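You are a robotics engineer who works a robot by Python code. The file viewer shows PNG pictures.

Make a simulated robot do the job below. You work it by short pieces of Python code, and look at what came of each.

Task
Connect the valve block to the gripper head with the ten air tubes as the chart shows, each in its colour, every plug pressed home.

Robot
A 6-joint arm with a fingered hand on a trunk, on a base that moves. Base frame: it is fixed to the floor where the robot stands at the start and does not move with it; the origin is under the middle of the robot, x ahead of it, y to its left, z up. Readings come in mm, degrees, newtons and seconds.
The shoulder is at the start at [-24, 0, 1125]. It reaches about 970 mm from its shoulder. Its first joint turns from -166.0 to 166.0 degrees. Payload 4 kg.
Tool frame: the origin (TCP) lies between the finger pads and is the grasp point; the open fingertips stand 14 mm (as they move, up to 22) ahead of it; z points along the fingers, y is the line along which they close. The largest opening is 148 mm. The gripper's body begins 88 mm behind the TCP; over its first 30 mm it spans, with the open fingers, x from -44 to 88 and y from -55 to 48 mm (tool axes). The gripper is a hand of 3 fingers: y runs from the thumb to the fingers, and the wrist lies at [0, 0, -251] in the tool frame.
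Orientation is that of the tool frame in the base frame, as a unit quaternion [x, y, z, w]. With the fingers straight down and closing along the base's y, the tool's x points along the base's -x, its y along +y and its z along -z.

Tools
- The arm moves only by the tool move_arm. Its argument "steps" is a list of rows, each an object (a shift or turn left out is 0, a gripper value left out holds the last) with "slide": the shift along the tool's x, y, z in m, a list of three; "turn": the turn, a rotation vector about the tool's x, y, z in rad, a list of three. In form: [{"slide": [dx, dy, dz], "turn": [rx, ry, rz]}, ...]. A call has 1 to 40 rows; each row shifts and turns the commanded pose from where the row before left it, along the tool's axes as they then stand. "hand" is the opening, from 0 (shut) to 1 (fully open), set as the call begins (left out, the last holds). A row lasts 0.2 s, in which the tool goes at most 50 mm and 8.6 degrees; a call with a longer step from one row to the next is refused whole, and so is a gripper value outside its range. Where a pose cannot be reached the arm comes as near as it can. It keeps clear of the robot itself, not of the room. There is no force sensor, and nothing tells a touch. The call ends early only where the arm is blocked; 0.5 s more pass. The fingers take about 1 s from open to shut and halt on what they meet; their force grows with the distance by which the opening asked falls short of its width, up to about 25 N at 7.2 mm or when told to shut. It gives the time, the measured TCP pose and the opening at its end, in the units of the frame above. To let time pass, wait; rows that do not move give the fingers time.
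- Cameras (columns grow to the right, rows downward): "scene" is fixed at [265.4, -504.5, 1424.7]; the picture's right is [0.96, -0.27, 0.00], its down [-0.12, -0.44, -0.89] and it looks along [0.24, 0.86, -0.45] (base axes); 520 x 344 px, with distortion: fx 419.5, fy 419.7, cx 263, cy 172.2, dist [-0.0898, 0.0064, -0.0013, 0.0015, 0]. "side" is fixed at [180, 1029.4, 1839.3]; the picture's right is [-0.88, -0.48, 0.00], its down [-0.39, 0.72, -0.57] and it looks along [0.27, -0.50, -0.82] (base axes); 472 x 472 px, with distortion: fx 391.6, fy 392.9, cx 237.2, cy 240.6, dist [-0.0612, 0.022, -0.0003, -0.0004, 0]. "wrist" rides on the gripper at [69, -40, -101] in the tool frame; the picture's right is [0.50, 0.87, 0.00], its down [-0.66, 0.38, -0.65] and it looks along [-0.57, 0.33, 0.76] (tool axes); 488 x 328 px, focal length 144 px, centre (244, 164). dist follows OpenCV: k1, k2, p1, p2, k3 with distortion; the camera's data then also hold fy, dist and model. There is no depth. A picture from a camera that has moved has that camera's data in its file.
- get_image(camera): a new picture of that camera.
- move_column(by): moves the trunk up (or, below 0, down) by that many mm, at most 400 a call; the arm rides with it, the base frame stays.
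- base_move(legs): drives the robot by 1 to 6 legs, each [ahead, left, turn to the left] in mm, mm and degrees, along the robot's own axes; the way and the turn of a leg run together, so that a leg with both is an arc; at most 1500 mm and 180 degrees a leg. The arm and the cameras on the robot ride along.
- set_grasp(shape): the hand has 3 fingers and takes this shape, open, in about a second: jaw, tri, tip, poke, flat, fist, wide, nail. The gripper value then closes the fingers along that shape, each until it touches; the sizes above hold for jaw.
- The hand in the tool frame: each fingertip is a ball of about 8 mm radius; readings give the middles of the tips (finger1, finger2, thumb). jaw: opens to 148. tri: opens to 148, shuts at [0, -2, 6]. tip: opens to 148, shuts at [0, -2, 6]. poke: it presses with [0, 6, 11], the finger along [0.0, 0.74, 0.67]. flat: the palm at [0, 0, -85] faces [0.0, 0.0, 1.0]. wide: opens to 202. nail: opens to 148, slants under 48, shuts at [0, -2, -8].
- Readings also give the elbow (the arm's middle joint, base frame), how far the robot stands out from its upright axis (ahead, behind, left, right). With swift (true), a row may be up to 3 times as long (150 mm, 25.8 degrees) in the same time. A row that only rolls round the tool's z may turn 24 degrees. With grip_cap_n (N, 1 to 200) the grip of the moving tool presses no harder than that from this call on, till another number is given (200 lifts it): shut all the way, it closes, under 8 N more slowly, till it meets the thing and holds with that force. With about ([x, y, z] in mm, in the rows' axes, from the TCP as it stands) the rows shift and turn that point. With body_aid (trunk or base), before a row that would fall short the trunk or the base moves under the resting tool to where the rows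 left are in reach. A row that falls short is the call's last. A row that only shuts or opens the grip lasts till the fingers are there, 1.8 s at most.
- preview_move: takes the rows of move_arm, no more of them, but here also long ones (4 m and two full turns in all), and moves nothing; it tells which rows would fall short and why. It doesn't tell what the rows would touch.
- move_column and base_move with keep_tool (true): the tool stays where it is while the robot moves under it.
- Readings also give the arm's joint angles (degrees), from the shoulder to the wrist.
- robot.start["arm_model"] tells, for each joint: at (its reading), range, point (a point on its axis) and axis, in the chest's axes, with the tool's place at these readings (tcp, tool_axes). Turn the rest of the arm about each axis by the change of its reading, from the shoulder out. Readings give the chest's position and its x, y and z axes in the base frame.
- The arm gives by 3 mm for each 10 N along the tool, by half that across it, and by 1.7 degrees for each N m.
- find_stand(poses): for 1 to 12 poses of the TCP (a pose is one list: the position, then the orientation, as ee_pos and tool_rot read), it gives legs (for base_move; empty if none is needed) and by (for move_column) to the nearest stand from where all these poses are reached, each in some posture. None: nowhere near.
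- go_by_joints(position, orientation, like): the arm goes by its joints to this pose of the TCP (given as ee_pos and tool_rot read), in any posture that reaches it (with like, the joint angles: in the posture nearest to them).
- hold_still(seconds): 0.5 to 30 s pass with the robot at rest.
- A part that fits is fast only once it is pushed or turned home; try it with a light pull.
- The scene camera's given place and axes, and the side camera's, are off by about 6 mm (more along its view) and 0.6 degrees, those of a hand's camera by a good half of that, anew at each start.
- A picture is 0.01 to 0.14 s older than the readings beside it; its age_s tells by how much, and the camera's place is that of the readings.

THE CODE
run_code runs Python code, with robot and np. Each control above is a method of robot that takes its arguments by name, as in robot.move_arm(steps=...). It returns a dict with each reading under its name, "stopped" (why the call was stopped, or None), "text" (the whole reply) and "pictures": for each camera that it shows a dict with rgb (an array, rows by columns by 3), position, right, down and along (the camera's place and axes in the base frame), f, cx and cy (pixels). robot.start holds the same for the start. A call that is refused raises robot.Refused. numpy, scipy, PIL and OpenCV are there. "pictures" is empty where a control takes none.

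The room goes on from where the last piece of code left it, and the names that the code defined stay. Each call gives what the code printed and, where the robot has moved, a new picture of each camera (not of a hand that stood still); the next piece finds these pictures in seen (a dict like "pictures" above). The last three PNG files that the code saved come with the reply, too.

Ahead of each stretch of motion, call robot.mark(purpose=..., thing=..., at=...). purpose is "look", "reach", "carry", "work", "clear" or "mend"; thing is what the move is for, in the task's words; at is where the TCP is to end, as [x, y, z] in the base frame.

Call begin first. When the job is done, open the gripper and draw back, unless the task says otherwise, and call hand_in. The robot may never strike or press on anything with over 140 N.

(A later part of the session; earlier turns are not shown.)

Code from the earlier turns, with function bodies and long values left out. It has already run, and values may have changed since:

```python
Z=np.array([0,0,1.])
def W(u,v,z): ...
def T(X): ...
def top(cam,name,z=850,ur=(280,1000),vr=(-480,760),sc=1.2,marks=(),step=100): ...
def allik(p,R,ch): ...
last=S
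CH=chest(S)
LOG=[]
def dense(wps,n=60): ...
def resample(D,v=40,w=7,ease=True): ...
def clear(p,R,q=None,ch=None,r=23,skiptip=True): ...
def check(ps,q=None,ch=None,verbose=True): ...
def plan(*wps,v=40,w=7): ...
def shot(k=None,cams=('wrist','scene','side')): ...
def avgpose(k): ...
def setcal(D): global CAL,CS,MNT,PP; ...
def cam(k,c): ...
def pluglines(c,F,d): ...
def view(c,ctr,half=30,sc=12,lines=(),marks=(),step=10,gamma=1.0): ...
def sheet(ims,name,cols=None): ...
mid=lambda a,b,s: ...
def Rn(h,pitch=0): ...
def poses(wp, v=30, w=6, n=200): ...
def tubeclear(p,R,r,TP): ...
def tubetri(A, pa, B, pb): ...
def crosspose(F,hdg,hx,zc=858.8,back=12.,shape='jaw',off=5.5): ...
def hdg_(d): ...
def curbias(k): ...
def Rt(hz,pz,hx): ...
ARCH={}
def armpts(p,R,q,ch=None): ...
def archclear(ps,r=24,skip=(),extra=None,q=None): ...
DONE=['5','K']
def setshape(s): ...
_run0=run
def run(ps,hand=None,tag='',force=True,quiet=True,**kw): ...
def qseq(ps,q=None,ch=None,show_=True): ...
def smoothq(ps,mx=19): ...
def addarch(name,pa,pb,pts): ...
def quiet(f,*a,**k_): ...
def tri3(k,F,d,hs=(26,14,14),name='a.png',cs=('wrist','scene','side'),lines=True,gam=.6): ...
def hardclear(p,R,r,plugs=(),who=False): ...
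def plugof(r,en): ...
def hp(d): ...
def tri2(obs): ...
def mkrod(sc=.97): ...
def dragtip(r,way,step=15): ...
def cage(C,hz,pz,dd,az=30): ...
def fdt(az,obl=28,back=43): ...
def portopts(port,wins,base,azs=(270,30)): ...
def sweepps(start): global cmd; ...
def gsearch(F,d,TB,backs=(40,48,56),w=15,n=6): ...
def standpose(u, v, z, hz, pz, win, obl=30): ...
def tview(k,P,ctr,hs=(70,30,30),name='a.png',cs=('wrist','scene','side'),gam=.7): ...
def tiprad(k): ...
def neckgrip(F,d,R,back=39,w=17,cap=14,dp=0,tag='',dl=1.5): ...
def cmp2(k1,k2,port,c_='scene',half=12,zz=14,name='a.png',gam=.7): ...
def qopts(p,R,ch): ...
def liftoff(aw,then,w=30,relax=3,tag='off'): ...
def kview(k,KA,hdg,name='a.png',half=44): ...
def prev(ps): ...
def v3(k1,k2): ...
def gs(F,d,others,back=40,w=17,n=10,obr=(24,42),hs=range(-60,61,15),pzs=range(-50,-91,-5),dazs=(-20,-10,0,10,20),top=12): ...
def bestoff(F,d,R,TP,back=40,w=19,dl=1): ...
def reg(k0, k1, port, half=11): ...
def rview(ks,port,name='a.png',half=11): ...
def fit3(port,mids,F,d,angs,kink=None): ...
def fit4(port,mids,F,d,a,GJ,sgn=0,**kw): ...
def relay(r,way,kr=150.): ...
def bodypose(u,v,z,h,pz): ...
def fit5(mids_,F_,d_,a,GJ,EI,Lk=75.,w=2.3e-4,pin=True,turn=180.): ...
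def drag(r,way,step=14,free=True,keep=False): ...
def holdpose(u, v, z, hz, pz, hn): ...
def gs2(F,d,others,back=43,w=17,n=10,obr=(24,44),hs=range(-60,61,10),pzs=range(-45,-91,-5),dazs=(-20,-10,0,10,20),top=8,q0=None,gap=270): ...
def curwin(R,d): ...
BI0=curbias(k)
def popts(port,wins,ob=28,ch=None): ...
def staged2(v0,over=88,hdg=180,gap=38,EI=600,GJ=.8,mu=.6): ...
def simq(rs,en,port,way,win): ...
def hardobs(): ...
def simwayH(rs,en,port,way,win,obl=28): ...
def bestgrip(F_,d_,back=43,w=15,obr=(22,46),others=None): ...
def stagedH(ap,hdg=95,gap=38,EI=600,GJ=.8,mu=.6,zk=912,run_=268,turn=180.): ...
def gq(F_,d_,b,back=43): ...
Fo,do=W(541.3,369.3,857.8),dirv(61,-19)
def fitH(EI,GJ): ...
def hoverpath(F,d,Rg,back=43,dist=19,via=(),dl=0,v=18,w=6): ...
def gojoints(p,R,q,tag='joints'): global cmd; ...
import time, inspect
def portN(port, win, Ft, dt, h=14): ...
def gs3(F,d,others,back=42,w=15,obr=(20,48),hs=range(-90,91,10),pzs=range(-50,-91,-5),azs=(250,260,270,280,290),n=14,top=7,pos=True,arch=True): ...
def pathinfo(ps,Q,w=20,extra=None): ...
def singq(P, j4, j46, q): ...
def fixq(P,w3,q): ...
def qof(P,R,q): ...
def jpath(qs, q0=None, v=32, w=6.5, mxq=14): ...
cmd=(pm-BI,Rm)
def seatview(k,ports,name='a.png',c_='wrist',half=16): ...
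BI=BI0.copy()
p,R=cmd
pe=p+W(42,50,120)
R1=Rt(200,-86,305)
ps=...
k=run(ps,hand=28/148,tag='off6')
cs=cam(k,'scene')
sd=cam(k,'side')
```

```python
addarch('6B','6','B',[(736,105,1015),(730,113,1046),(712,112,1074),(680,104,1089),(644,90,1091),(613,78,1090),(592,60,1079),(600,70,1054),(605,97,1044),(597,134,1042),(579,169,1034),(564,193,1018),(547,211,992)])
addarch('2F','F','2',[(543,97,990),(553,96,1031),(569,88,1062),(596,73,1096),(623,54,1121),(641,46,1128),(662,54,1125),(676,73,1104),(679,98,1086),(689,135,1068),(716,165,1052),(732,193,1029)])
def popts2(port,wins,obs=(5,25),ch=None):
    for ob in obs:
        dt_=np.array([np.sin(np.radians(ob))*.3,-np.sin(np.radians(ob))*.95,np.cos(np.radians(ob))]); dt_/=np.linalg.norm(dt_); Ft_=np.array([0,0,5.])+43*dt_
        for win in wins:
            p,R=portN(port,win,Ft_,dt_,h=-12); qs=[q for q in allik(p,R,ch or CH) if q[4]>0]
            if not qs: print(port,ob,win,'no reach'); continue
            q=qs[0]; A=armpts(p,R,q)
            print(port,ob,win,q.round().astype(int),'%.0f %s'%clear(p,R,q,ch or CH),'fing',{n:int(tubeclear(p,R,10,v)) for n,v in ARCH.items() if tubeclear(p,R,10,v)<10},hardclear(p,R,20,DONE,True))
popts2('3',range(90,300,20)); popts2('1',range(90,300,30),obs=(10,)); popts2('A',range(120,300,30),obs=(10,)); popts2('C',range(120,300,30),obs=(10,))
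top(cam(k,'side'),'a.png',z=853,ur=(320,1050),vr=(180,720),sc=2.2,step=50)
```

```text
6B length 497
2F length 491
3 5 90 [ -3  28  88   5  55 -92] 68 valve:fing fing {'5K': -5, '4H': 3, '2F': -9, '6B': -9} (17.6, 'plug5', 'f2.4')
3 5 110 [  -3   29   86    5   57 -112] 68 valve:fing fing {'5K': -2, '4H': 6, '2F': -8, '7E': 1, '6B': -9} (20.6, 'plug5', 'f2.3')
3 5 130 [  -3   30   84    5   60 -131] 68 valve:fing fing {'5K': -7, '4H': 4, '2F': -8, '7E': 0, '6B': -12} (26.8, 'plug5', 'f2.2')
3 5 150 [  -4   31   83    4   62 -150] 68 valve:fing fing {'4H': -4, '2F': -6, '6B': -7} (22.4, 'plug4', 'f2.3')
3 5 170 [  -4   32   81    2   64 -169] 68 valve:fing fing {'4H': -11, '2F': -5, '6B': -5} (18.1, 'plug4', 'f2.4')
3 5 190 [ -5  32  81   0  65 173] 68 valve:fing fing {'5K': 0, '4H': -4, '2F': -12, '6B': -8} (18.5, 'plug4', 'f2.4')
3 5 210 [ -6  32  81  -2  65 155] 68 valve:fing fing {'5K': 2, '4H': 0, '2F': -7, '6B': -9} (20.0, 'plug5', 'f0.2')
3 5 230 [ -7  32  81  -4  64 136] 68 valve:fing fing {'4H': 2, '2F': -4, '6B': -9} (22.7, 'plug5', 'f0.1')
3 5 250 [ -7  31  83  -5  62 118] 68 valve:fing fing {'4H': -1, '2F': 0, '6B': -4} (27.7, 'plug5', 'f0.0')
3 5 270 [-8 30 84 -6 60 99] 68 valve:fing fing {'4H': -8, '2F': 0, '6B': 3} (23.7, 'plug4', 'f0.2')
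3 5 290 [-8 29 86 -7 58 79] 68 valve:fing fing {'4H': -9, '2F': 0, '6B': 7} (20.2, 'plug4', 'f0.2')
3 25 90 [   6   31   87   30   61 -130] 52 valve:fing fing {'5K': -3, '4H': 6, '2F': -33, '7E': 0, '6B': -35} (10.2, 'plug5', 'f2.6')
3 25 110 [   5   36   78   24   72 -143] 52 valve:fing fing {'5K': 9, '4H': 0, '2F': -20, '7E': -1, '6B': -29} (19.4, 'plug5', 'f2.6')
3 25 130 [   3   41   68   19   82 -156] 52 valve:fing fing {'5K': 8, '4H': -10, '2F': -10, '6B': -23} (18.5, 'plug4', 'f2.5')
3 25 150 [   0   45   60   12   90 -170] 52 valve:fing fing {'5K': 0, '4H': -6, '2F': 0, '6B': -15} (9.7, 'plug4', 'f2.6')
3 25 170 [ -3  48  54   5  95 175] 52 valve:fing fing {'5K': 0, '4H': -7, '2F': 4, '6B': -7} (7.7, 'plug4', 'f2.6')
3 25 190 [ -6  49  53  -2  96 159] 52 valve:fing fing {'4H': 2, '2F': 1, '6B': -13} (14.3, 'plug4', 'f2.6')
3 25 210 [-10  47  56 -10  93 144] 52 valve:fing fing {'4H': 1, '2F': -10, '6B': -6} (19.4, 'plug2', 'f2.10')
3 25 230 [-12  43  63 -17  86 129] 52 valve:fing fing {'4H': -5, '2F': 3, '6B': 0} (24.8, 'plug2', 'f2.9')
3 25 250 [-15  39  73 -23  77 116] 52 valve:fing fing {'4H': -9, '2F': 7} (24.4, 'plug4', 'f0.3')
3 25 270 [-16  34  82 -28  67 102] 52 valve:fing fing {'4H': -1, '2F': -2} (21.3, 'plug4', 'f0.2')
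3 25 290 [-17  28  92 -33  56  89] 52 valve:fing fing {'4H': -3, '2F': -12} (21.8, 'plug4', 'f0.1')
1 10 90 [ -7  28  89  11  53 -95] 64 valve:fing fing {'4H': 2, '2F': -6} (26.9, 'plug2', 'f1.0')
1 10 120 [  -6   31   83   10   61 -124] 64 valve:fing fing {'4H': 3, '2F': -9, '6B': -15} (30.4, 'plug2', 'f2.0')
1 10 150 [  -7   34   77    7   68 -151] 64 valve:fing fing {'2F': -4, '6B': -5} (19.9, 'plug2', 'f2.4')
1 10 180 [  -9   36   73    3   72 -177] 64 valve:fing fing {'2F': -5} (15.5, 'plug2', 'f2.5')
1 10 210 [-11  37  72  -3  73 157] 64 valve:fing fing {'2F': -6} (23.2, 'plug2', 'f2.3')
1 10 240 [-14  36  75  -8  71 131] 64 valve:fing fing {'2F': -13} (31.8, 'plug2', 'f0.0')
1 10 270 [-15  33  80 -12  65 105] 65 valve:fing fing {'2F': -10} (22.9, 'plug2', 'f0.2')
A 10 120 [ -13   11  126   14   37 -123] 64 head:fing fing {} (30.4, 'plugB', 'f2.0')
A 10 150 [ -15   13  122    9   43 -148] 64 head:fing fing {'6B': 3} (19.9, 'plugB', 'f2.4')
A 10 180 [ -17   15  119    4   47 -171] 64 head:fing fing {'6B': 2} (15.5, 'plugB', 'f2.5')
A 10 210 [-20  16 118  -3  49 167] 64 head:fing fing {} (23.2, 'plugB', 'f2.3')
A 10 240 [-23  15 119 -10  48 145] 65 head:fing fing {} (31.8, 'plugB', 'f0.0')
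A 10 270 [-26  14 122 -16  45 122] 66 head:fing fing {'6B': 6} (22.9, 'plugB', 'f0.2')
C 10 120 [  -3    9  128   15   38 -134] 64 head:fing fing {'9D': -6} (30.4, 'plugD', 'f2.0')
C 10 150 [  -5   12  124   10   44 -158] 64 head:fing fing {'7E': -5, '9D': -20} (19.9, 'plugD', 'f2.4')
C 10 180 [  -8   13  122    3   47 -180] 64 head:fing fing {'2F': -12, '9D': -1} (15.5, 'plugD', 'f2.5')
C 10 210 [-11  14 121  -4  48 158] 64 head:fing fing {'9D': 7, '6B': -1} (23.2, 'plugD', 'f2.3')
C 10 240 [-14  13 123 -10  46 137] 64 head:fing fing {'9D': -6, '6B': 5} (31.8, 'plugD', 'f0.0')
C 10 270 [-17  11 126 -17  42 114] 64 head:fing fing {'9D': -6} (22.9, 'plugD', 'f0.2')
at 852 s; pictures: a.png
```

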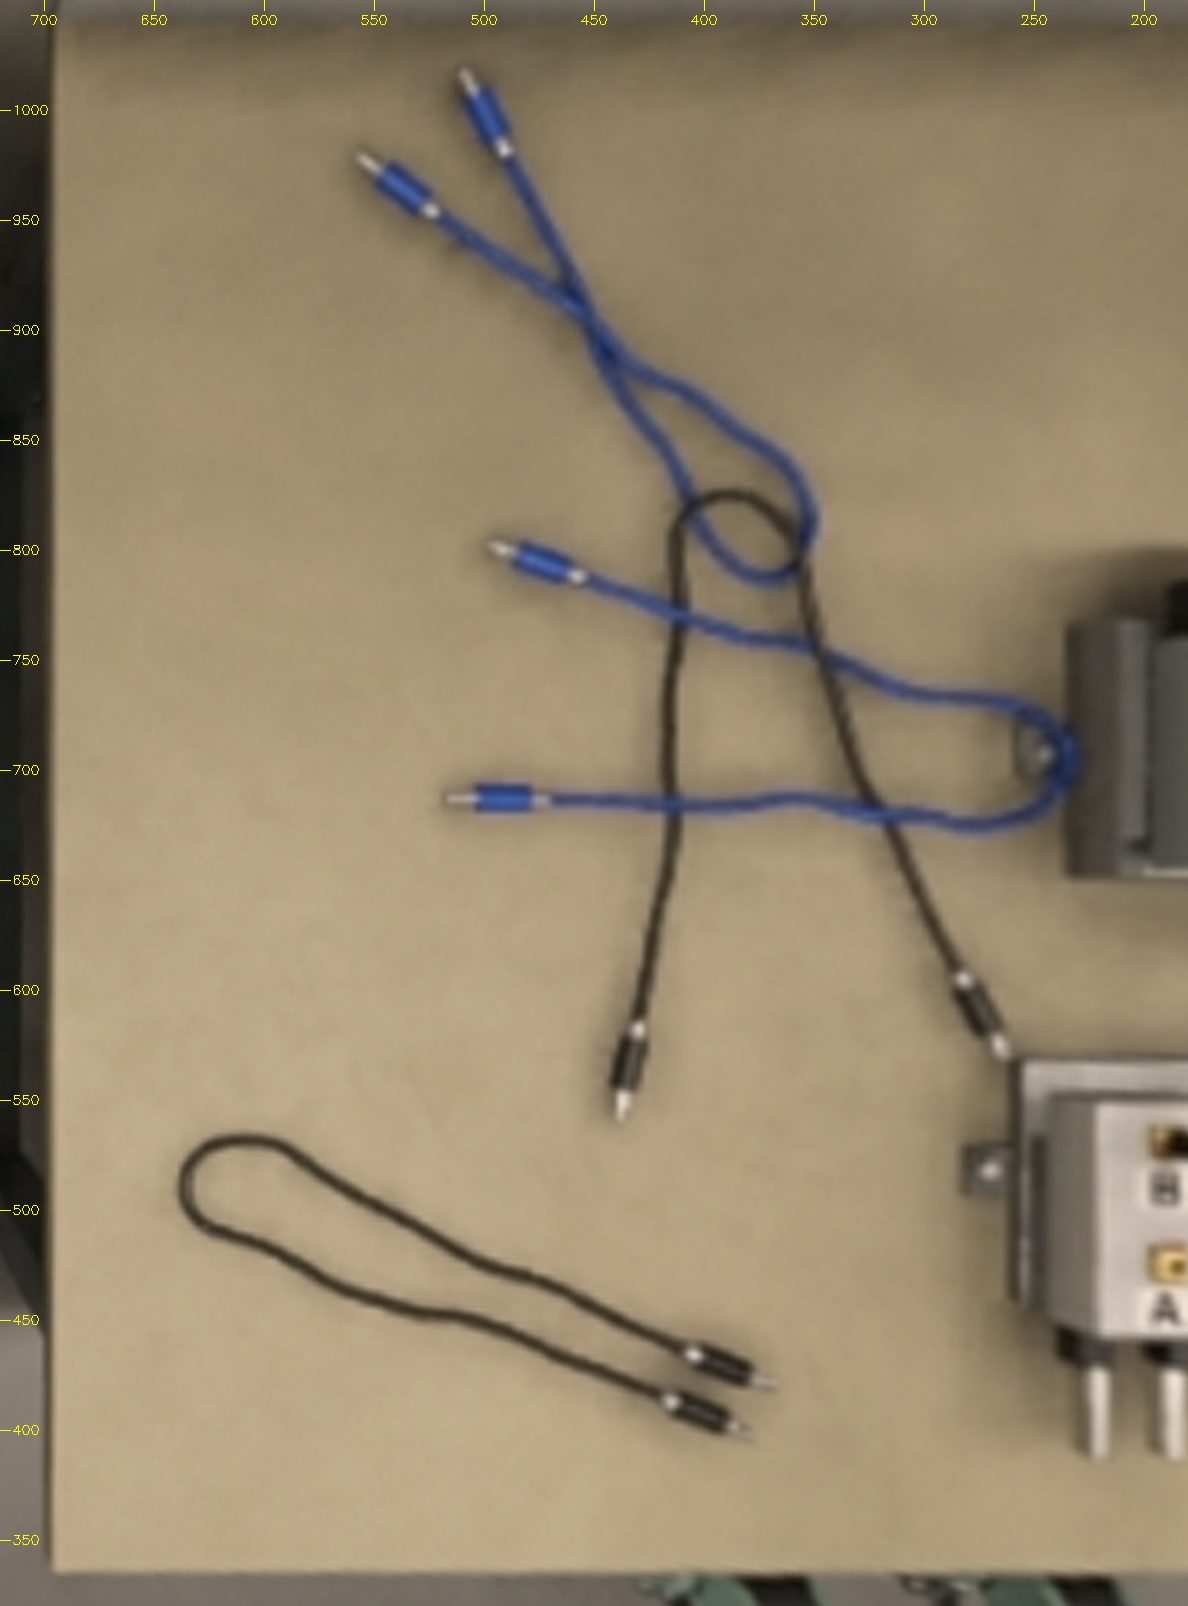

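```python
for i in range(len(LOG)-45,len(LOG)-18):
    e=LOG[i]; 
    if 'cmd' in e: print(i,e.get('tag'),T(e['cmd'][0]).round(),hp(e['cmd'][1][:,2]),hp(e['cmd'][1][:,0]),e['r']['grip_width'] if 'r' in e else '', e['r']['joint angles'] if 'r' in e else list(e.keys()))
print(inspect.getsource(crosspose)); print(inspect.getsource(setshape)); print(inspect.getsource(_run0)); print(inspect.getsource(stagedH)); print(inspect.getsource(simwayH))
```

```text
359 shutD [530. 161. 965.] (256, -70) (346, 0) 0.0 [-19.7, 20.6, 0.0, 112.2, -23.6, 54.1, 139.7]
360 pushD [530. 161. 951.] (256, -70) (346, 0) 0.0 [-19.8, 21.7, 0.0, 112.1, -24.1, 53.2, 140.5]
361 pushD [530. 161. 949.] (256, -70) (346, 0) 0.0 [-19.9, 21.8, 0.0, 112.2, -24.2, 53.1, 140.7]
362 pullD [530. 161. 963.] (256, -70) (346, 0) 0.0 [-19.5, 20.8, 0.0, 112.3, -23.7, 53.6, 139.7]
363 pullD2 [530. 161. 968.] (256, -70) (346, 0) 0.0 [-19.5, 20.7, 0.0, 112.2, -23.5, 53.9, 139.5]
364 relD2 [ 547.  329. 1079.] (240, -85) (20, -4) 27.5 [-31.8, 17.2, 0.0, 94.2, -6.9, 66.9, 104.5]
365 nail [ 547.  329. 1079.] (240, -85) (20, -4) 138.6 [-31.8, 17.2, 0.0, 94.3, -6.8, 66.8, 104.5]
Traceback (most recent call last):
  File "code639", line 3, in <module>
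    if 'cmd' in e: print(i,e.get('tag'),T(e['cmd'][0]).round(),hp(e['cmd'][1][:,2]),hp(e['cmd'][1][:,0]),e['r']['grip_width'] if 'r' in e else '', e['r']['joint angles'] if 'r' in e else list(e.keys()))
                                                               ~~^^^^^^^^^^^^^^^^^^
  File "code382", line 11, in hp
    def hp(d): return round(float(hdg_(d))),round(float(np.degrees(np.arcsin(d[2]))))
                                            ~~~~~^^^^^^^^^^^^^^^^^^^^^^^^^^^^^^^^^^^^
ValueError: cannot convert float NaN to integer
at 852 s; pictures: none, as the robot has not moved
```

```python
def hp(d): return round(float(hdg_(d))),round(float(np.degrees(np.arcsin(np.clip(d[2],-1,1)))))
for i in range(365,len(LOG)-22):
    e=LOG[i]; 
    if 'cmd' in e: print(i,e.get('tag'),T(e['cmd'][0]).round(),hp(e['cmd'][1][:,2]),hp(e['cmd'][1][:,0]),e['r']['grip_width'],e['r']['joint angles'],e['r']['fingertips'])
```

```text
365 nail [ 547.  329. 1079.] (240, -85) (20, -4) 138.6 [-31.8, 17.2, 0.0, 94.3, -6.8, 66.8, 104.5] [[70.1, 41.5, 6.3], [-71.2, 41.1, 7.2], [-0.1, -81.3, 6.1]]
366 hoverK6 [487. 640. 877.] (0, -90) (187, 0) 21.4 [-56.1, 56.8, 0.0, 61.0, -7.6, 58.5, -37.2] [[16.8, 8.6, -7.7], [-16.4, 8.6, -7.9], [0.8, -18.6, -7.8]]
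367 downK6 [483. 641. 852.] (0, -90) (187, 0) 22.2 [-56.3, 58.4, 0.0, 61.7, -7.8, 56.1, -36.6] [[16.8, 8.6, -7.7], [-16.4, 8.6, -7.9], [0.8, -18.6, -7.8]]
368 shutK6 [483. 641. 852.] (0, -90) (187, 0) 1.7 [-56.3, 58.1, 0.0, 62.2, -7.8, 55.5, -36.6] [[8.3, 5.4, -6.8], [-9.4, 6.7, -7.2], [0.1, -9.7, -6.2]]
369 liftK6 [ 470.  601. 1181.] (0, -90) (187, 0) 0.7 [-58.6, 35.6, 0.0, 50.1, -6.6, 90.3, -38.7] [[7.8, 4.9, -6.2], [-7.6, 5.6, -7.6], [0.1, -9.7, -6.2]]
370 carryK6 [ 546.  375. 1154.] (0, -90) (336, 0) 0.6 [-35.8, 14.7, 0.0, 85.5, -4.5, 73.6, 150.9] [[9.4, 5.8, -6.0], [-7.6, 5.6, -7.6], [0.1, -9.7, -6.2]]
371 layK6 [420. 132. 926.] (240, -72) (330, 0) 0.3 [-17.4, 14.9, 0.0, 132.8, -22.1, 40.9, 156.4] [[9.2, 4.5, -7.5], [-6.7, 4.8, -7.8], [0.1, -9.7, -6.2]]
372 relK6 [ 484.  290. 1044.] (240, -88) (340, 0) 22.1 [-30.3, 7.7, 0.0, 114.8, -6.1, 53.2, 143.8] [[16.2, 9.6, -8.6], [-17.3, 10.4, -8.1], [-0.4, -18.8, -7.5]]
373 jaw [ 484.  290. 1044.] (240, -88) (340, 0) 144.5 [-30.3, 7.7, 0.0, 114.9, -6.1, 53.1, 143.8] [[69.5, 41.2, 6.0], [-70.0, 40.8, 5.5], [-0.1, -80.0, 6.8]]
374 toB1 [496. 319. 989.] (31, -84) (342, 4) 35.1 [-31.9, 12.5, 0.0, 119.5, -6.8, 36.1, 144.9] [[19.1, 11.2, 5.8], [-19.0, 11.0, 5.4], [-0.5, -31.0, 5.5]]
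375 hoverB [499. 332. 908.] (31, -52) (345, 28) 20.8 [-32.1, 21.7, 0.0, 144.2, 7.1, -30.9, 121.2] [[16.4, 8.7, 5.5], [-15.4, 9.1, 6.0], [-0.1, -17.9, 6.2]]
376 ontoNeckB [511. 332. 881.] (31, -52) (345, 28) 14.7 [-30.7, 27.5, 0.0, 141.6, 4.8, -34.0, 122.4] [[14.0, 8.4, 6.7], [-13.8, 7.9, 6.3], [-0.4, -15.1, 5.8]]
377 ringB [512. 335. 889.] (35, -52) (344, 26) 9.1 [-29.3, 25.8, 0.0, 141.2, -0.9, -31.2, 127.8] [[8.4, 4.0, 4.0], [-8.9, 6.0, 5.2], [0.0, -11.5, 4.7]]
378 gripB [518. 340. 907.] (35, -52) (344, 26) 8.1 [-29.9, 22.7, 0.0, 140.3, -0.2, -27.3, 127.6] [[8.7, 1.9, 4.6], [-9.5, 4.3, 5.2], [0.1, -9.6, 5.4]]
379 liftB [524. 326. 973.] (35, -52) (344, 26) 7.7 [-27.8, 10.7, 0.0, 140.2, -5.8, -15.2, 131.6] [[8.7, 1.9, 4.6], [-8.3, 3.8, 4.2], [0.1, -9.6, 5.4]]
380 overB [530. 222. 996.] (113, -85) (337, -4) 7.7 [-14.8, 13.1, 0.0, 115.4, 4.7, 45.1, 124.3] [[7.5, 2.0, 2.9], [-8.5, 3.4, 5.5], [0.1, -9.6, 5.4]]
381 alignB [531. 223. 982.] (126, -83) (337, -6) 7.7 [-13.9, 15.8, 0.0, 114.1, 6.9, 45.9, 121.8] [[7.5, 2.0, 2.9], [-8.5, 3.4, 5.5], [0.1, -9.6, 5.4]]
at 852 s; pictures: none, as the robot has not moved
```

```python
top(cam(k,'side'),'a.png',z=853.3,ur=(460,560),vr=(560,660),sc=8,step=10)
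KA=W(511,636.5,853.3); ad_=66
ph,Rk=crosspose(KA,ad_,156,854.5,back=0,shape='nail',off=3); print(T(ph),hp(Rk[:,0]),hp(-Rk[:,1]))
ps=smoothq(poses([(W(735,320,1110)-BI,Rn(265)),(W(610,530,1010)-BI,Rn(190)),(ph+Z*60+W(8,-10,0),Rk),(ph+Z*26,Rk)],v=42,w=8)); qseq(ps); print(archclear(ps,50)); check(ps); prev(ps)
```

```text
[504.45 635.7  851.76] (186, 0) (276, 0)
j3 [35, 40, 44, 47, 49, 50, 51, 52, 53, 54, 56, 57, 58, 59, 60, 61, 62, 62, 62, 62, 61, 61]
j4 [-2, -1, -2, -2, -3, -3, -3, -3, -4, -4, -4, -4, -5, -5, -5, -6, -6, -6, -7, -7, -7, -7]
j5 [96, 93, 90, 87, 85, 84, 83, 83, 81, 80, 79, 78, 76, 75, 72, 70, 68, 66, 64, 61, 60, 59]
j6 [155, 166, 177, 188, 199, 210, 220, 230, 240, 250, 259, 269, 279, 289, 299, 306, 311, 315, 319, 322, 322, 323]
[64, 64, 63, 72, 92, 118, 143, 164, 171, 178, 186, 196, 210, 230, 243, 257, 273, 291, 311, 325, 320, 317]
rows 22 ik True margin -151 maxdq 13 min|j5| 59 clear 43 table:fing q [-55.  56.  61.  -7.  59. 323.]
preview: would fall short: row 3, 4, 5, 6, 7, 8, 9, 10, 11, 12, 13, 14, 15, 16 (row 3: joint 6 at its end (1 is at the shoulder); short by 14.0 mm and 3.0 degrees; another posture of the arm reaches the last pose; with body_aid the robot looks for a place from which the rows are in reach) | fingertips at the last pose, as now bent (base frame): [[115.0, 803.0, 868.0], [147.0, 826.0, 868.0], [150.0, 788.0, 86
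at 852 s; pictures: scene, wrist, side, a.png
```

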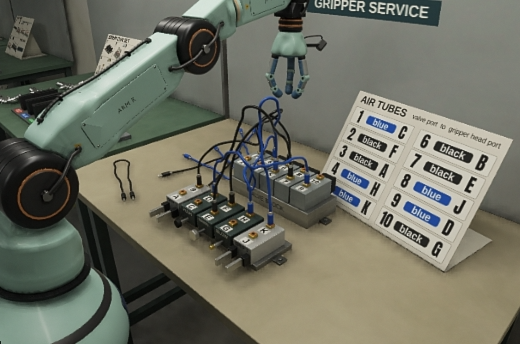

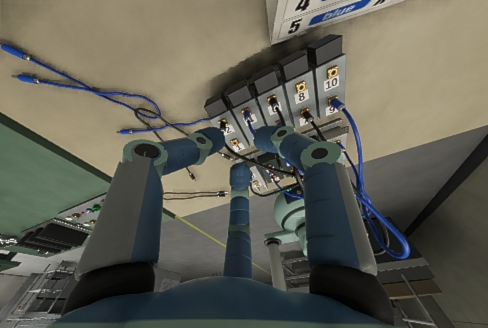

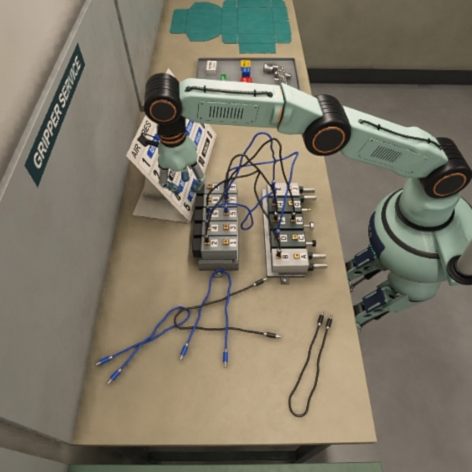

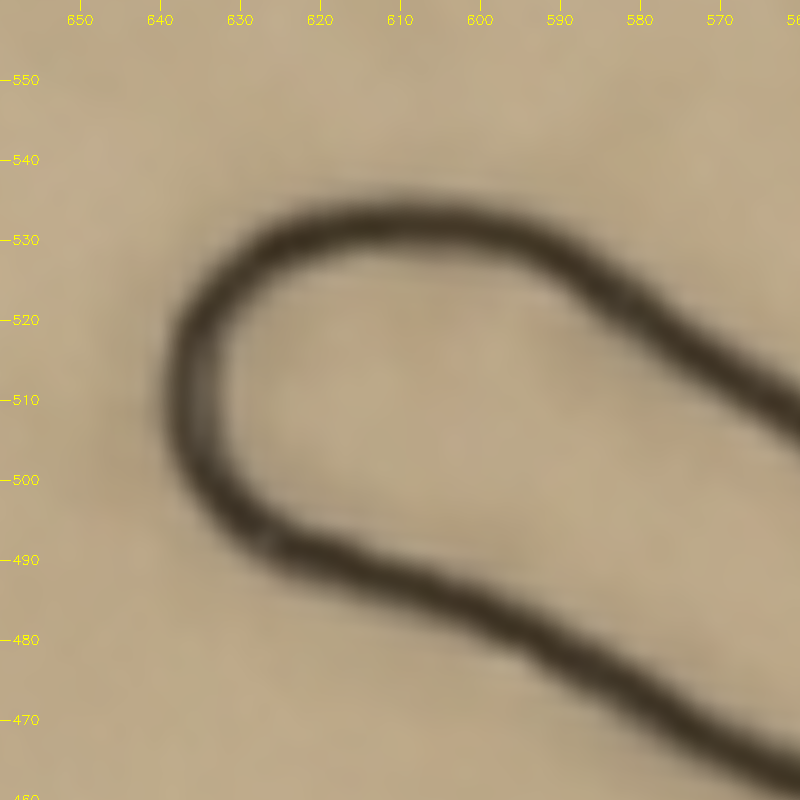

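```python
KA=W(518,634.5,853.3)
ph,Rk=crosspose(KA,158,158,854.5,back=0,shape='nail',off=3); print(T(ph),hp(Rk[:,0]),hp(-Rk[:,1]))
ps=smoothq(poses([(W(735,320,1110)-BI,Rn(12)),(W(620,520,1015)-BI,Rn(105)),(ph+Z*60+W(8,-10,0),Rk),(ph+Z*26,Rk)],v=42,w=8.4)); qseq(ps); print(min(archclear(ps,50))); check(ps); prev(ps)
robot.mark(purpose='reach',thing='black tube for 3-A, at its bend',at=[float(x) for x in ph+BI])
setshape('nail'); k=run(ps,hand=22/148,tag='hoverK3'); BI=curbias(k); print(T(BI)); kview(k,KA,158)
```

```text
[509.84 637.71 851.76] (158, 0) (248, 0)
j3 [34, 37, 40, 43, 45, 47, 48, 49, 50, 51, 52, 53, 54, 55, 56, 57, 58, 59, 60, 60, 60, 61, 61, 61, 61, 61, 60, 59, 59]
j4 [-2, -2, -2, -2, -2, -2, -3, -3, -3, -3, -3, -4, -4, -4, -4, -4, -5, -5, -5, -5, -6, -6, -6, -6, -6, -7, -7, -7, -7]
j5 [97, 95, 93, 91, 89, 87, 86, 85, 84, 84, 83, 82, 80, 79, 78, 77, 75, 74, 73, 72, 70, 69, 68, 67, 66, 64, 62, 60, 60]
j6 [147, 141, 135, 128, 122, 116, 110, 104, 98, 92, 86, 80, 73, 67, 61, 54, 48, 42, 35, 29, 23, 17, 10, 4, -3, -9, -11, -10, -10]
61
rows 29 ik True margin 18 maxdq 12 min|j5| 60 clear 43 table:fing q [-55.  57.  59.  -7.  60. -10.]
preview: every row is in reach | fingertips at the last pose, as now bent (base frame): [[120.0, 819.0, 868.0], [159.0, 824.0, 868.0], [144.0, 789.0, 868.0]]
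t=859.4 stop: None TCP(uvz) [517.96 638.96 874.5 ] err(uvz) [ 8.12  1.26 -3.26] rot [-0.15 -0.05  0.15] w 22.5 [[16.8, 9.9, -7.8], [-16.2, 9.1, -7.5], [-0.6, -18.6, -9.0]] q [-54.  59.  56.  -7.  61. -10.]
[ 8.32  0.6  -3.66]
at 859 s; pictures: scene, wrist, side, a.png
```

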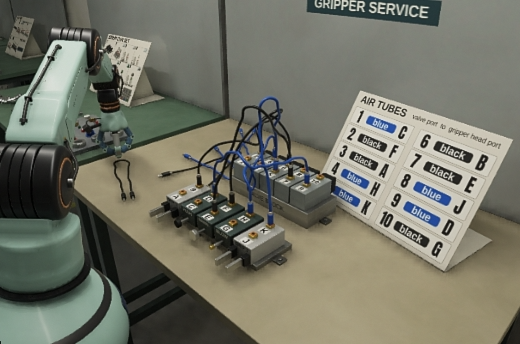

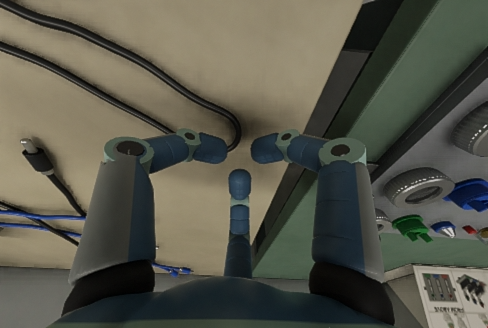

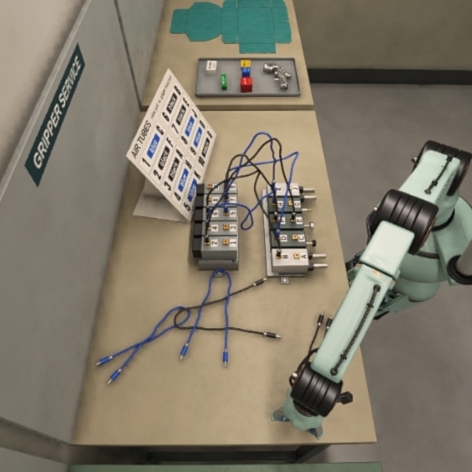

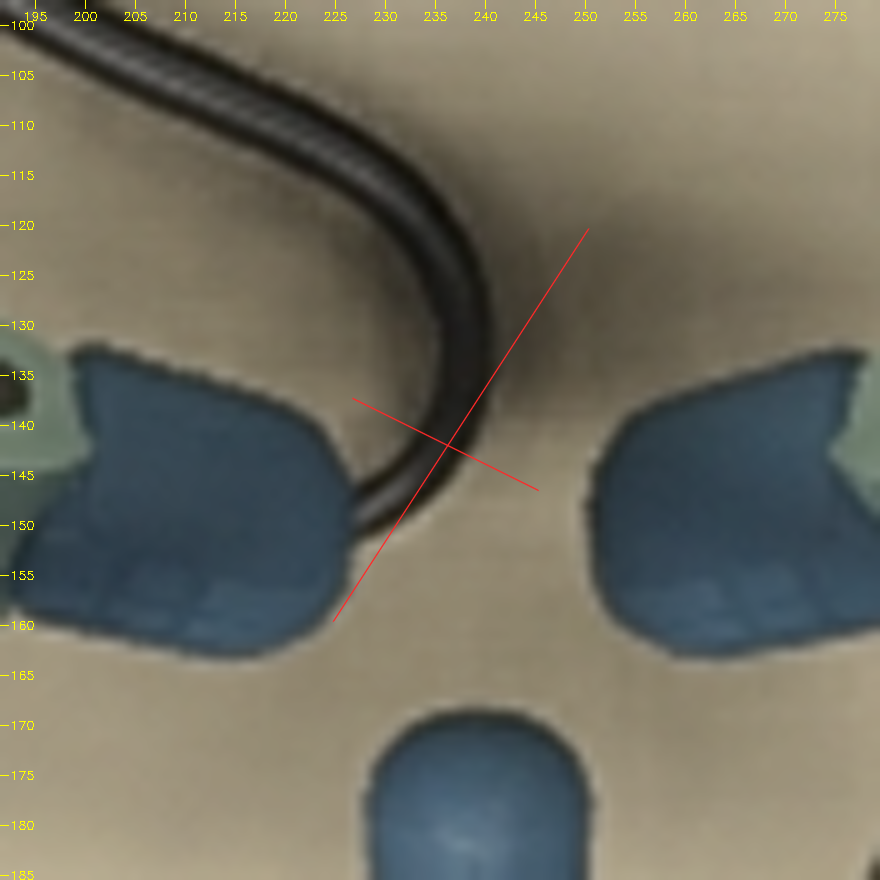

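```python
KA=KA+W(-.3,-.6,0); ph,Rk=crosspose(KA,158,158,854.5,back=0,shape='nail',off=3)
k=run(plan((ph,Rk),v=10),tag='downK3'); print(T(curbias(k)-BI).round(1))
k=run([cmd]*2,hand=0,tag='shutK3',grip_cap_n=5); print(last['fingertips'])
if last['fingertips'][2][1]<-8.5:
    robot.mark(purpose='carry',thing='black tube for 3-A',at=[float(x) for x in W(427,132,922)])
    ps=[(ph+Z*8,Rk),(ph+Z*17,Rk)]; ps+=resample(dense([ps[-1],(W(505,610,960)-BI,Rk),(W(490,575,1080)-BI,Rk),(W(480,540,1178)-BI,Rk)]),30,6)
    k=run(ps,tag='liftK3'); print(last['fingertips'])
```

```text
t=860.8 stop: None TCP(uvz) [519.32 636.48 849.7 ] err(uvz) [ 8.81  0.4  -0.46] rot [0.   0.   0.15] w 22.4 [[16.0, 8.4, -9.0], [-16.5, 8.7, -9.1], [-0.6, -18.6, -9.0]] q [-54.  61.  56.  -7.  59. -11.]
[ 1.3 -0.3  2.8]
t=861.7 stop: None TCP(uvz) [521.26 637.69 850.3 ] err(uvz) [10.75  1.61  0.14] rot [ 0.    0.   -0.08] w 3.6 [[8.5, 6.4, -7.4], [-10.3, 5.3, -6.8], [-0.1, -10.5, -7.0]] q [-54.  61.  56.  -7.  59. -11.]
[[8.5, 6.4, -7.4], [-10.3, 5.3, -6.8], [-0.1, -10.5, -7.0]]
t=865.1 stop: None TCP(uvz) [ 481.79  538.74 1179.2 ] err(uvz) [10.1  -0.66 -2.46] rot [-0.05  0.15 -0.08] w 0.4 [[9.2, 6.6, -6.7], [-10.4, 5.1, -6.7], [0.7, -8.8, -6.8]] q [-55.  26.  66.  -6.  84. -13.]
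[[9.2, 6.6, -6.7], [-10.4, 5.1, -6.7], [0.7, -8.8, -6.8]]
at 865 s; pictures: scene, wrist, side
```

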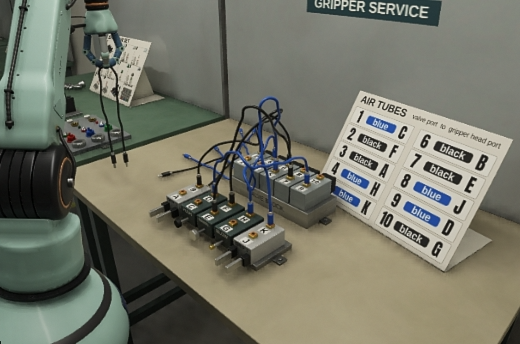

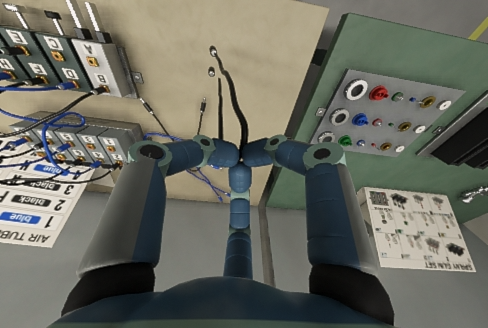

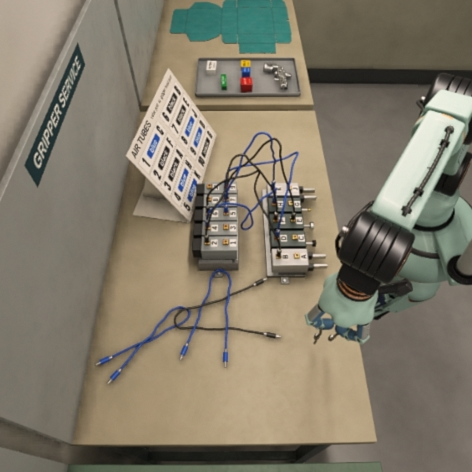

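```python
t0=time.time()
rs=quiet(stagedH,(427,132),60,EI=400,GJ=.05)
for en in (0,1): F_,d_=plugof(rs,en); print(en,T(F_).round(),hp(d_))
out=0 if T(plugof(rs,0)[0])[1]>T(plugof(rs,1)[0])[1] else 1
res={}
for nm,port,way,win in (('A240','A',[(535,345,915,50,-50,250),(510,270,945,40,-80,245)],240),('A200','A',[(535,345,915,50,-50,240),(510,270,945,40,-80,215)],205),
      ('3_230','3',[(570,350,930,50,-55,245),(640,290,990,30,-80,235),(675,200,1000,0,-88,230)],230),('3_200','3',[(570,350,930,50,-55,240),(640,290,990,30,-80,215),(675,200,1000,0,-88,200)],200)):
    print(nm); res[nm]=simwayH(rs,out,port,way,win,obl=15); print('   t',round(time.time()-t0))
```

```text
0 [540. 366. 858.] (58, -19)
1 [574. 346. 859.] (61, -24)
A240
   other [572. 343. 859.] (59, -24) kink [441. 119. 905.] grip (11.3, 'table', 44, 29, -63) step 0.01
   t 5
A200
   other [572. 343. 859.] (59, -24) kink [440. 119. 905.] grip (11.3, 'table', 44, 29, -63) step 0.01
   t 8
3_230
   other [573. 348. 858.] (62, -20) kink [494. 127. 981.] grip (8.0, 'head', 43, 62, -63) step 0.00
   t 12
3_200
   other [573. 348. 858.] (62, -20) kink [494. 127. 981.] grip (8.1, 'head', 43, 62, -63) step 0.01
   t 16
at 865 s; pictures: none, as the robot has not moved
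```

```python
ps=smoothq(poses([(W(505,490,1178)-BI,Rn(100)),(W(535,425,1170)-BI,Rn(30)),(W(556,372,1152)-BI,Rn(-26))],v=25,w=8.4)); qseq(ps); print(min(archclear(ps,20)))
k=run(ps,tag='carryK3'); print(last['fingertips']); time.sleep(2); shot(k); BI=curbias(k)
cs=cam(k,'scene'); sd=cam(k,'side'); cw=cam(k,'wrist'); p,R=avgpose(k)
sheet([view(cs,cs.proj(p-Z*160),70,6,gamma=.7,step=10),view(cw,(230,110),70,6,gamma=.7,step=10)],'b.png',2)
```

```text
j3 [68, 69, 70, 71, 71, 72, 73, 74, 75, 76, 76, 77, 78, 79, 80, 80, 81, 82, 83, 84, 85, 86, 86, 86]
j4 [-6, -6, -6, -6, -6, -6, -6, -6, -6, -6, -6, -6, -5, -5, -5, -5, -5, -5, -5, -5, -5, -5, -5, -5]
j5 [83, 83, 83, 82, 82, 82, 82, 81, 81, 81, 80, 80, 79, 79, 79, 78, 78, 77, 76, 76, 75, 75, 74, 74]
j6 [-8, -1, 7, 14, 22, 29, 37, 44, 51, 59, 66, 74, 81, 88, 96, 103, 110, 117, 125, 132, 139, 147, 151, 153]
196
t=872.6 stop: None TCP(uvz) [ 558.04  372.   1152.1 ] err(uvz) [10.36  0.6  -3.56] rot [ 0.15  0.05 -0.21] w 0.2 [[9.2, 6.6, -6.7], [-9.0, 5.5, -6.2], [0.7, -8.8, -6.8]] q [-35.  15.  85.  -4.  74. 152.]
[[9.2, 6.6, -6.7], [-9.0, 5.5, -6.2], [0.7, -8.8, -6.8]]
at 874 s; pictures: scene, wrist, side, b.png
```

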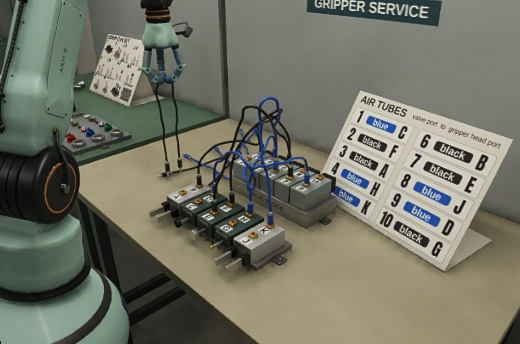

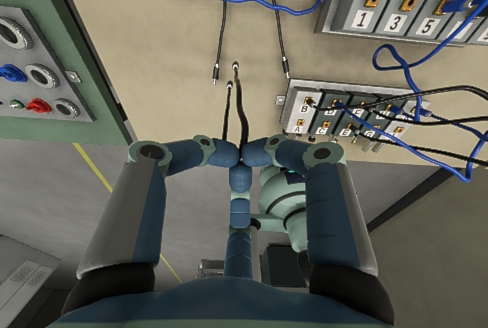

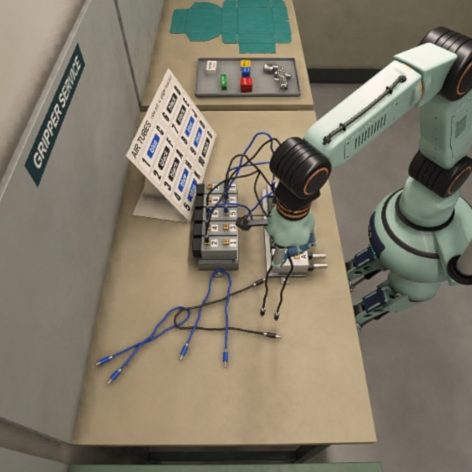

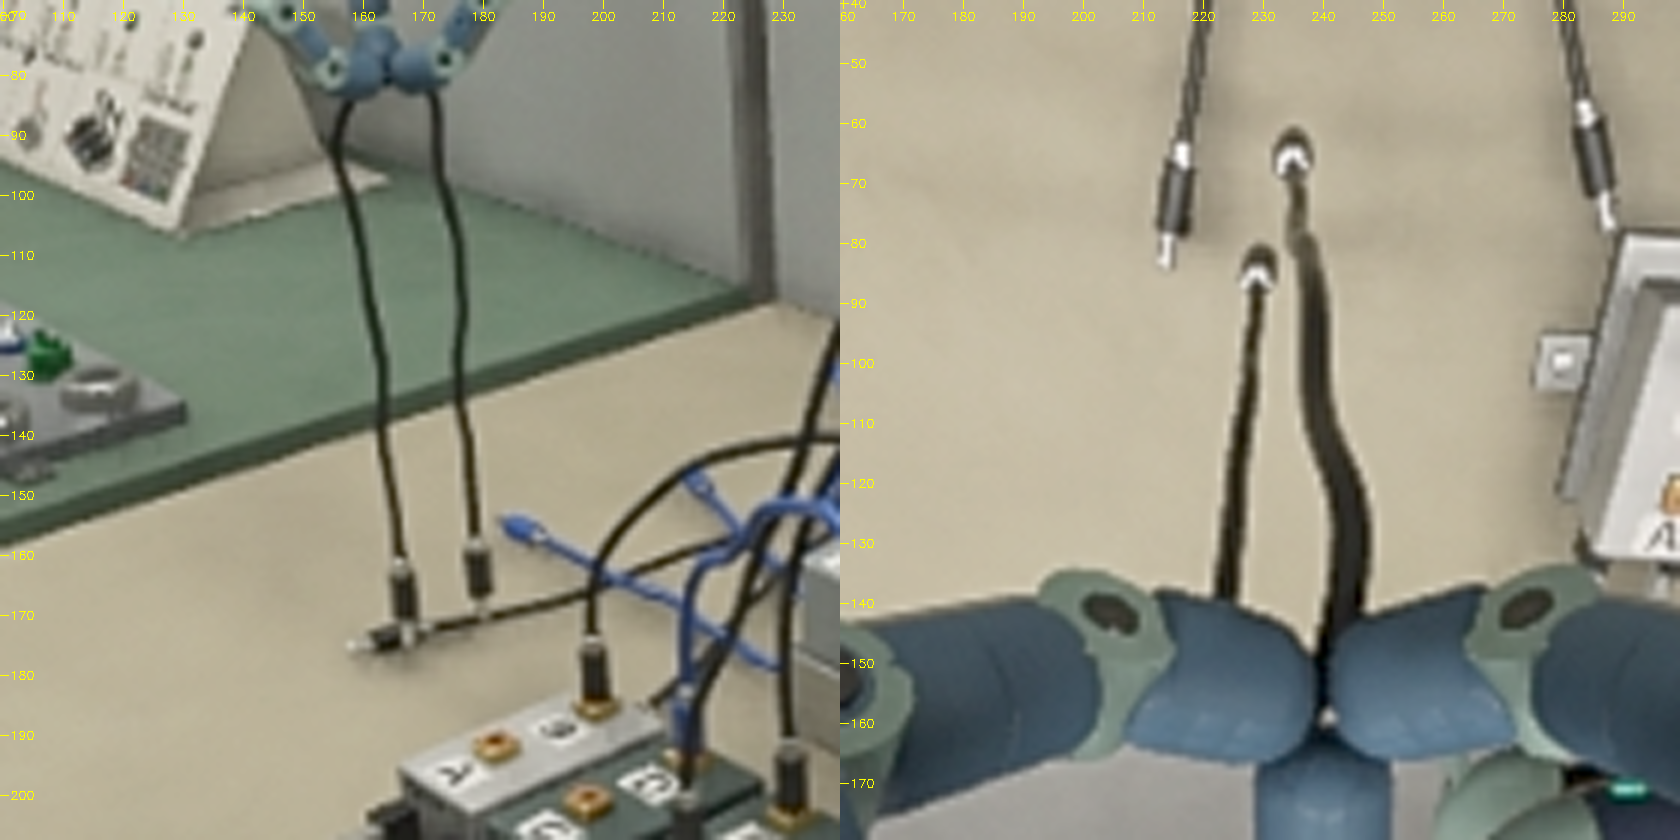

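```python
for a_,b_ in (((167.6,174.8),(229.3,82.5)),((179.7,170.5),(235.1,63))):
    r1=cs.ray(np.array(a_)); r2=cw.ray(np.array(b_)); A=np.stack([r1,-r2],1); t=np.linalg.lstsq(A,cw.p-cs.p,rcond=None)[0]; print(T(cs.p+t[0]*r1).round(1),T(cw.p+t[1]*r2).round(1))
way=[(556,360,1134,-90),(530,305,1113,-87),(498,244,1072,-83),(470,196,1020,-78),(449,163,972,-74),(429,135,922,-72)]
ps=smoothq(poses([(W(*w_[:3])-BI,Rt(240,w_[3],-29)) for w_ in way],v=22,w=6)); qseq(ps); print(archclear(ps,10)); print([int(hardclear(p_+BI,R_,10,DONE)) for p_,R_ in ps]); prev(ps)
```

```text
[553.6 401.8 869.9] [552.1 402.9 870.3]
[589.7 391.5 874.8] [591.1 390.6 874.6]
j3 [88, 92, 95, 99, 102, 105, 109, 112, 115, 117, 120, 122, 124, 126, 128, 131, 132, 134, 134]
j4 [-5, -5, -5, -5, -6, -7, -7, -8, -9, -10, -11, -12, -14, -15, -17, -19, -20, -22, -22]
j5 [72, 70, 69, 68, 67, 66, 64, 63, 61, 60, 58, 56, 54, 52, 49, 47, 44, 42, 41]
j6 [154, 154, 153, 153, 152, 151, 150, 150, 149, 149, 150, 150, 150, 151, 152, 153, 155, 156, 156]
[193, 173, 155, 140, 125, 110, 97, 86, 78, 74, 72, 59, 48, 40, 26, 18, 17, 7, 3]
[223, 203, 187, 174, 160, 145, 132, 119, 108, 97, 88, 82, 77, 61, 46, 31, 15, 9, 7]
preview: every row is in reach | fingertips at the last pose, as now bent (base frame): [[317.0, 323.0, 930.0], [299.0, 323.0, 930.0], [308.0, 338.0, 926.0]]
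at 874 s; pictures: scene, wrist, side
```

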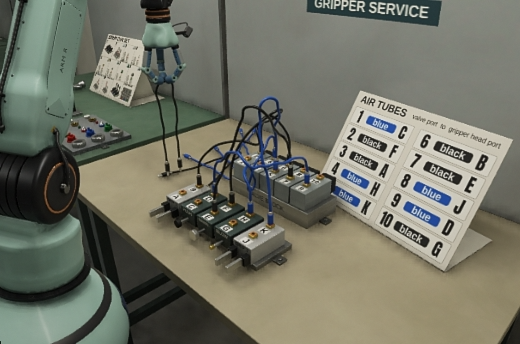

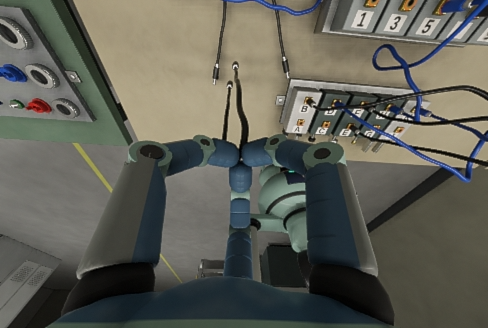

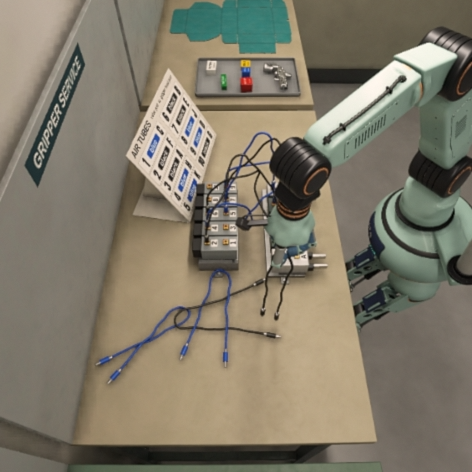

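```python
way=[(553,351,1134,-90),(528,301,1114,-87),(497,242,1073,-83),(469,195,1021,-78),(448,163,973,-74),(429,135,923,-72)]
ps=smoothq(poses([(W(*w_[:3])-BI,Rt(240,w_[3],-29)) for w_ in way],v=22,w=6))
k=run(ps,tag='layK3'); print(last['fingertips'])
cs=cam(k,'scene'); sd=cam(k,'side'); cw=cam(k,'wrist'); p,R=avgpose(k)
sheet([view(cs,(175,190),45,10,gamma=.7,step=10),view(sd,(290,275),55,8,gamma=.7,step=10)],'b.png',2)
```

```text
t=878.5 stop: None TCP(uvz) [429.54 135.87 923.1 ] err(uvz) [ 9.99  1.22 -3.62] rot [ 0.23  0.3  -0.36] w 0.4 [[8.7, 6.1, -6.9], [-9.2, 5.7, -6.8], [0.1, -9.7, -6.7]] q [-17.  15. 132. -22.  41. 155.]
[[8.7, 6.1, -6.9], [-9.2, 5.7, -6.8], [0.1, -9.7, -6.7]]
at 879 s; pictures: scene, wrist, side, b.png
```

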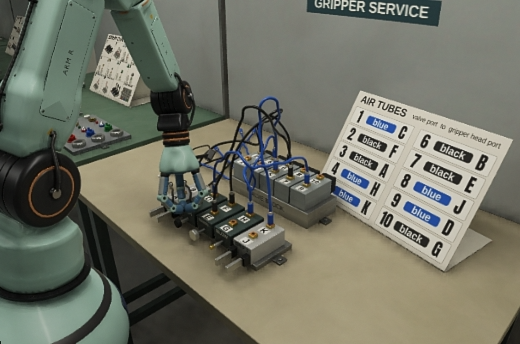

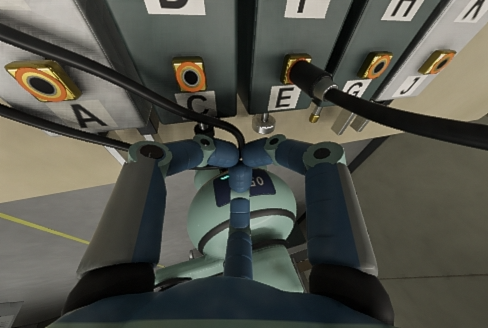

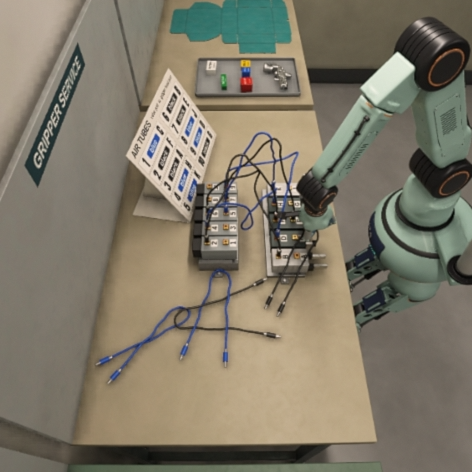

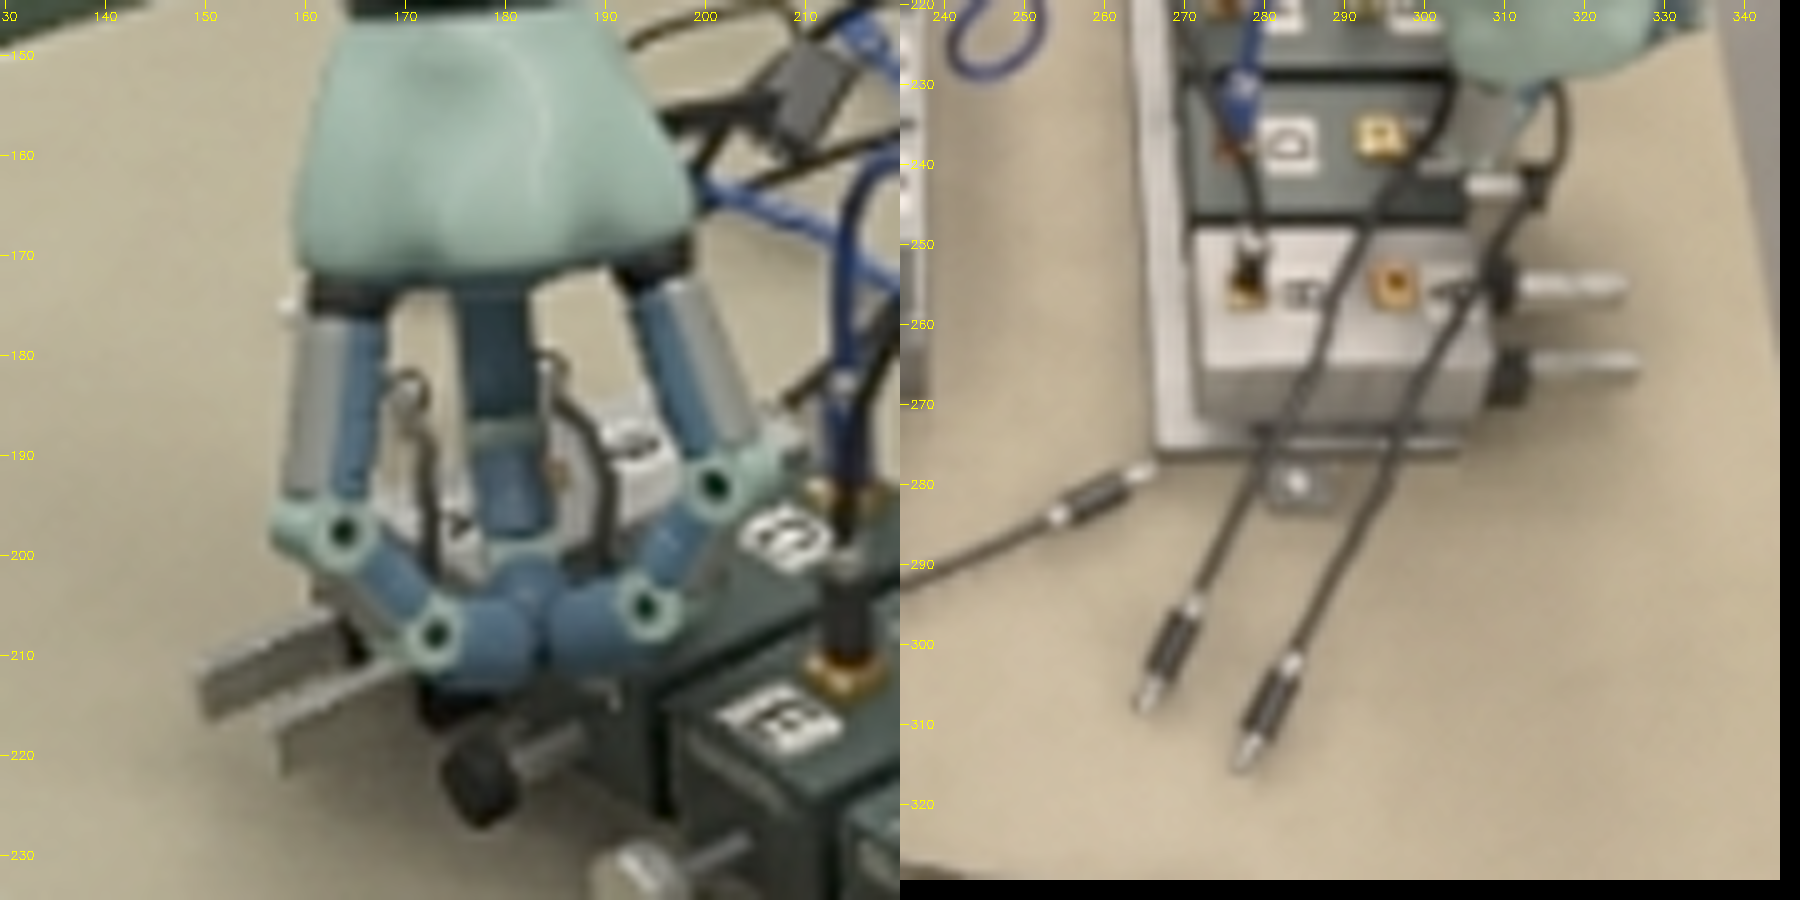

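```python
p,R=cmd
robot.mark(purpose='clear',thing='black tube for 3-A',at=[float(x) for x in W(488,312,1015)])
ps=[(p-Z*2,R),(p-Z*3,R),(p-Z*3,R)]+resample(dense([(p-Z*3,R),(p-R[:,2]*22,R),(W(440,178,985)-BI,Rt(240,-78,-27)),(W(462,250,1015)-BI,Rt(240,-85,-22)),(W(488,312,1015)-BI,Rt(30,-86,-19))]),30,6); print(archclear(ps,20))
k=run(ps,hand=22/148,tag='relK3'); setshape('jaw'); k=len(LOG)-1; shot(k); BI=curbias(k-1)
cs=cam(k,'scene'); sd=cam(k,'side'); cw=cam(k,'wrist')
tri3(k,Fo,do,hs=(30,14,14))
```

```text
[2, 1, 1, 11, 26, 41, 57, 69, 73, 70, 74, 80, 82]
t=881.5 stop: None TCP(uvz) [ 488.32  311.93 1016.8 ] err(uvz) [ 9.77  0.28 -1.92] rot [-0.12  0.37 -0.08] w 21.9 [[16.1, 9.0, -7.6], [-16.2, 10.3, -8.1], [-0.1, -19.4, -7.6]] q [-32.   8. 120.  -6.  43. 146.]
wrist {'tip': (204.5, 50.1), 'front': (211.6, 57.6), 'rear': (223.8, 70.3), 'end': (227.3, 73.9)}
scene {'tip': (170.5, 182.9), 'front': (170.7, 183.6), 'rear': (171.1, 184.9), 'end': (171.2, 185.2)}
side {'tip': (276.5, 315.8), 'front': (278.7, 311.2), 'rear': (282.5, 303.1), 'end': (283.6, 300.8)}
at 882 s; pictures: scene, wrist, side, a.png
```

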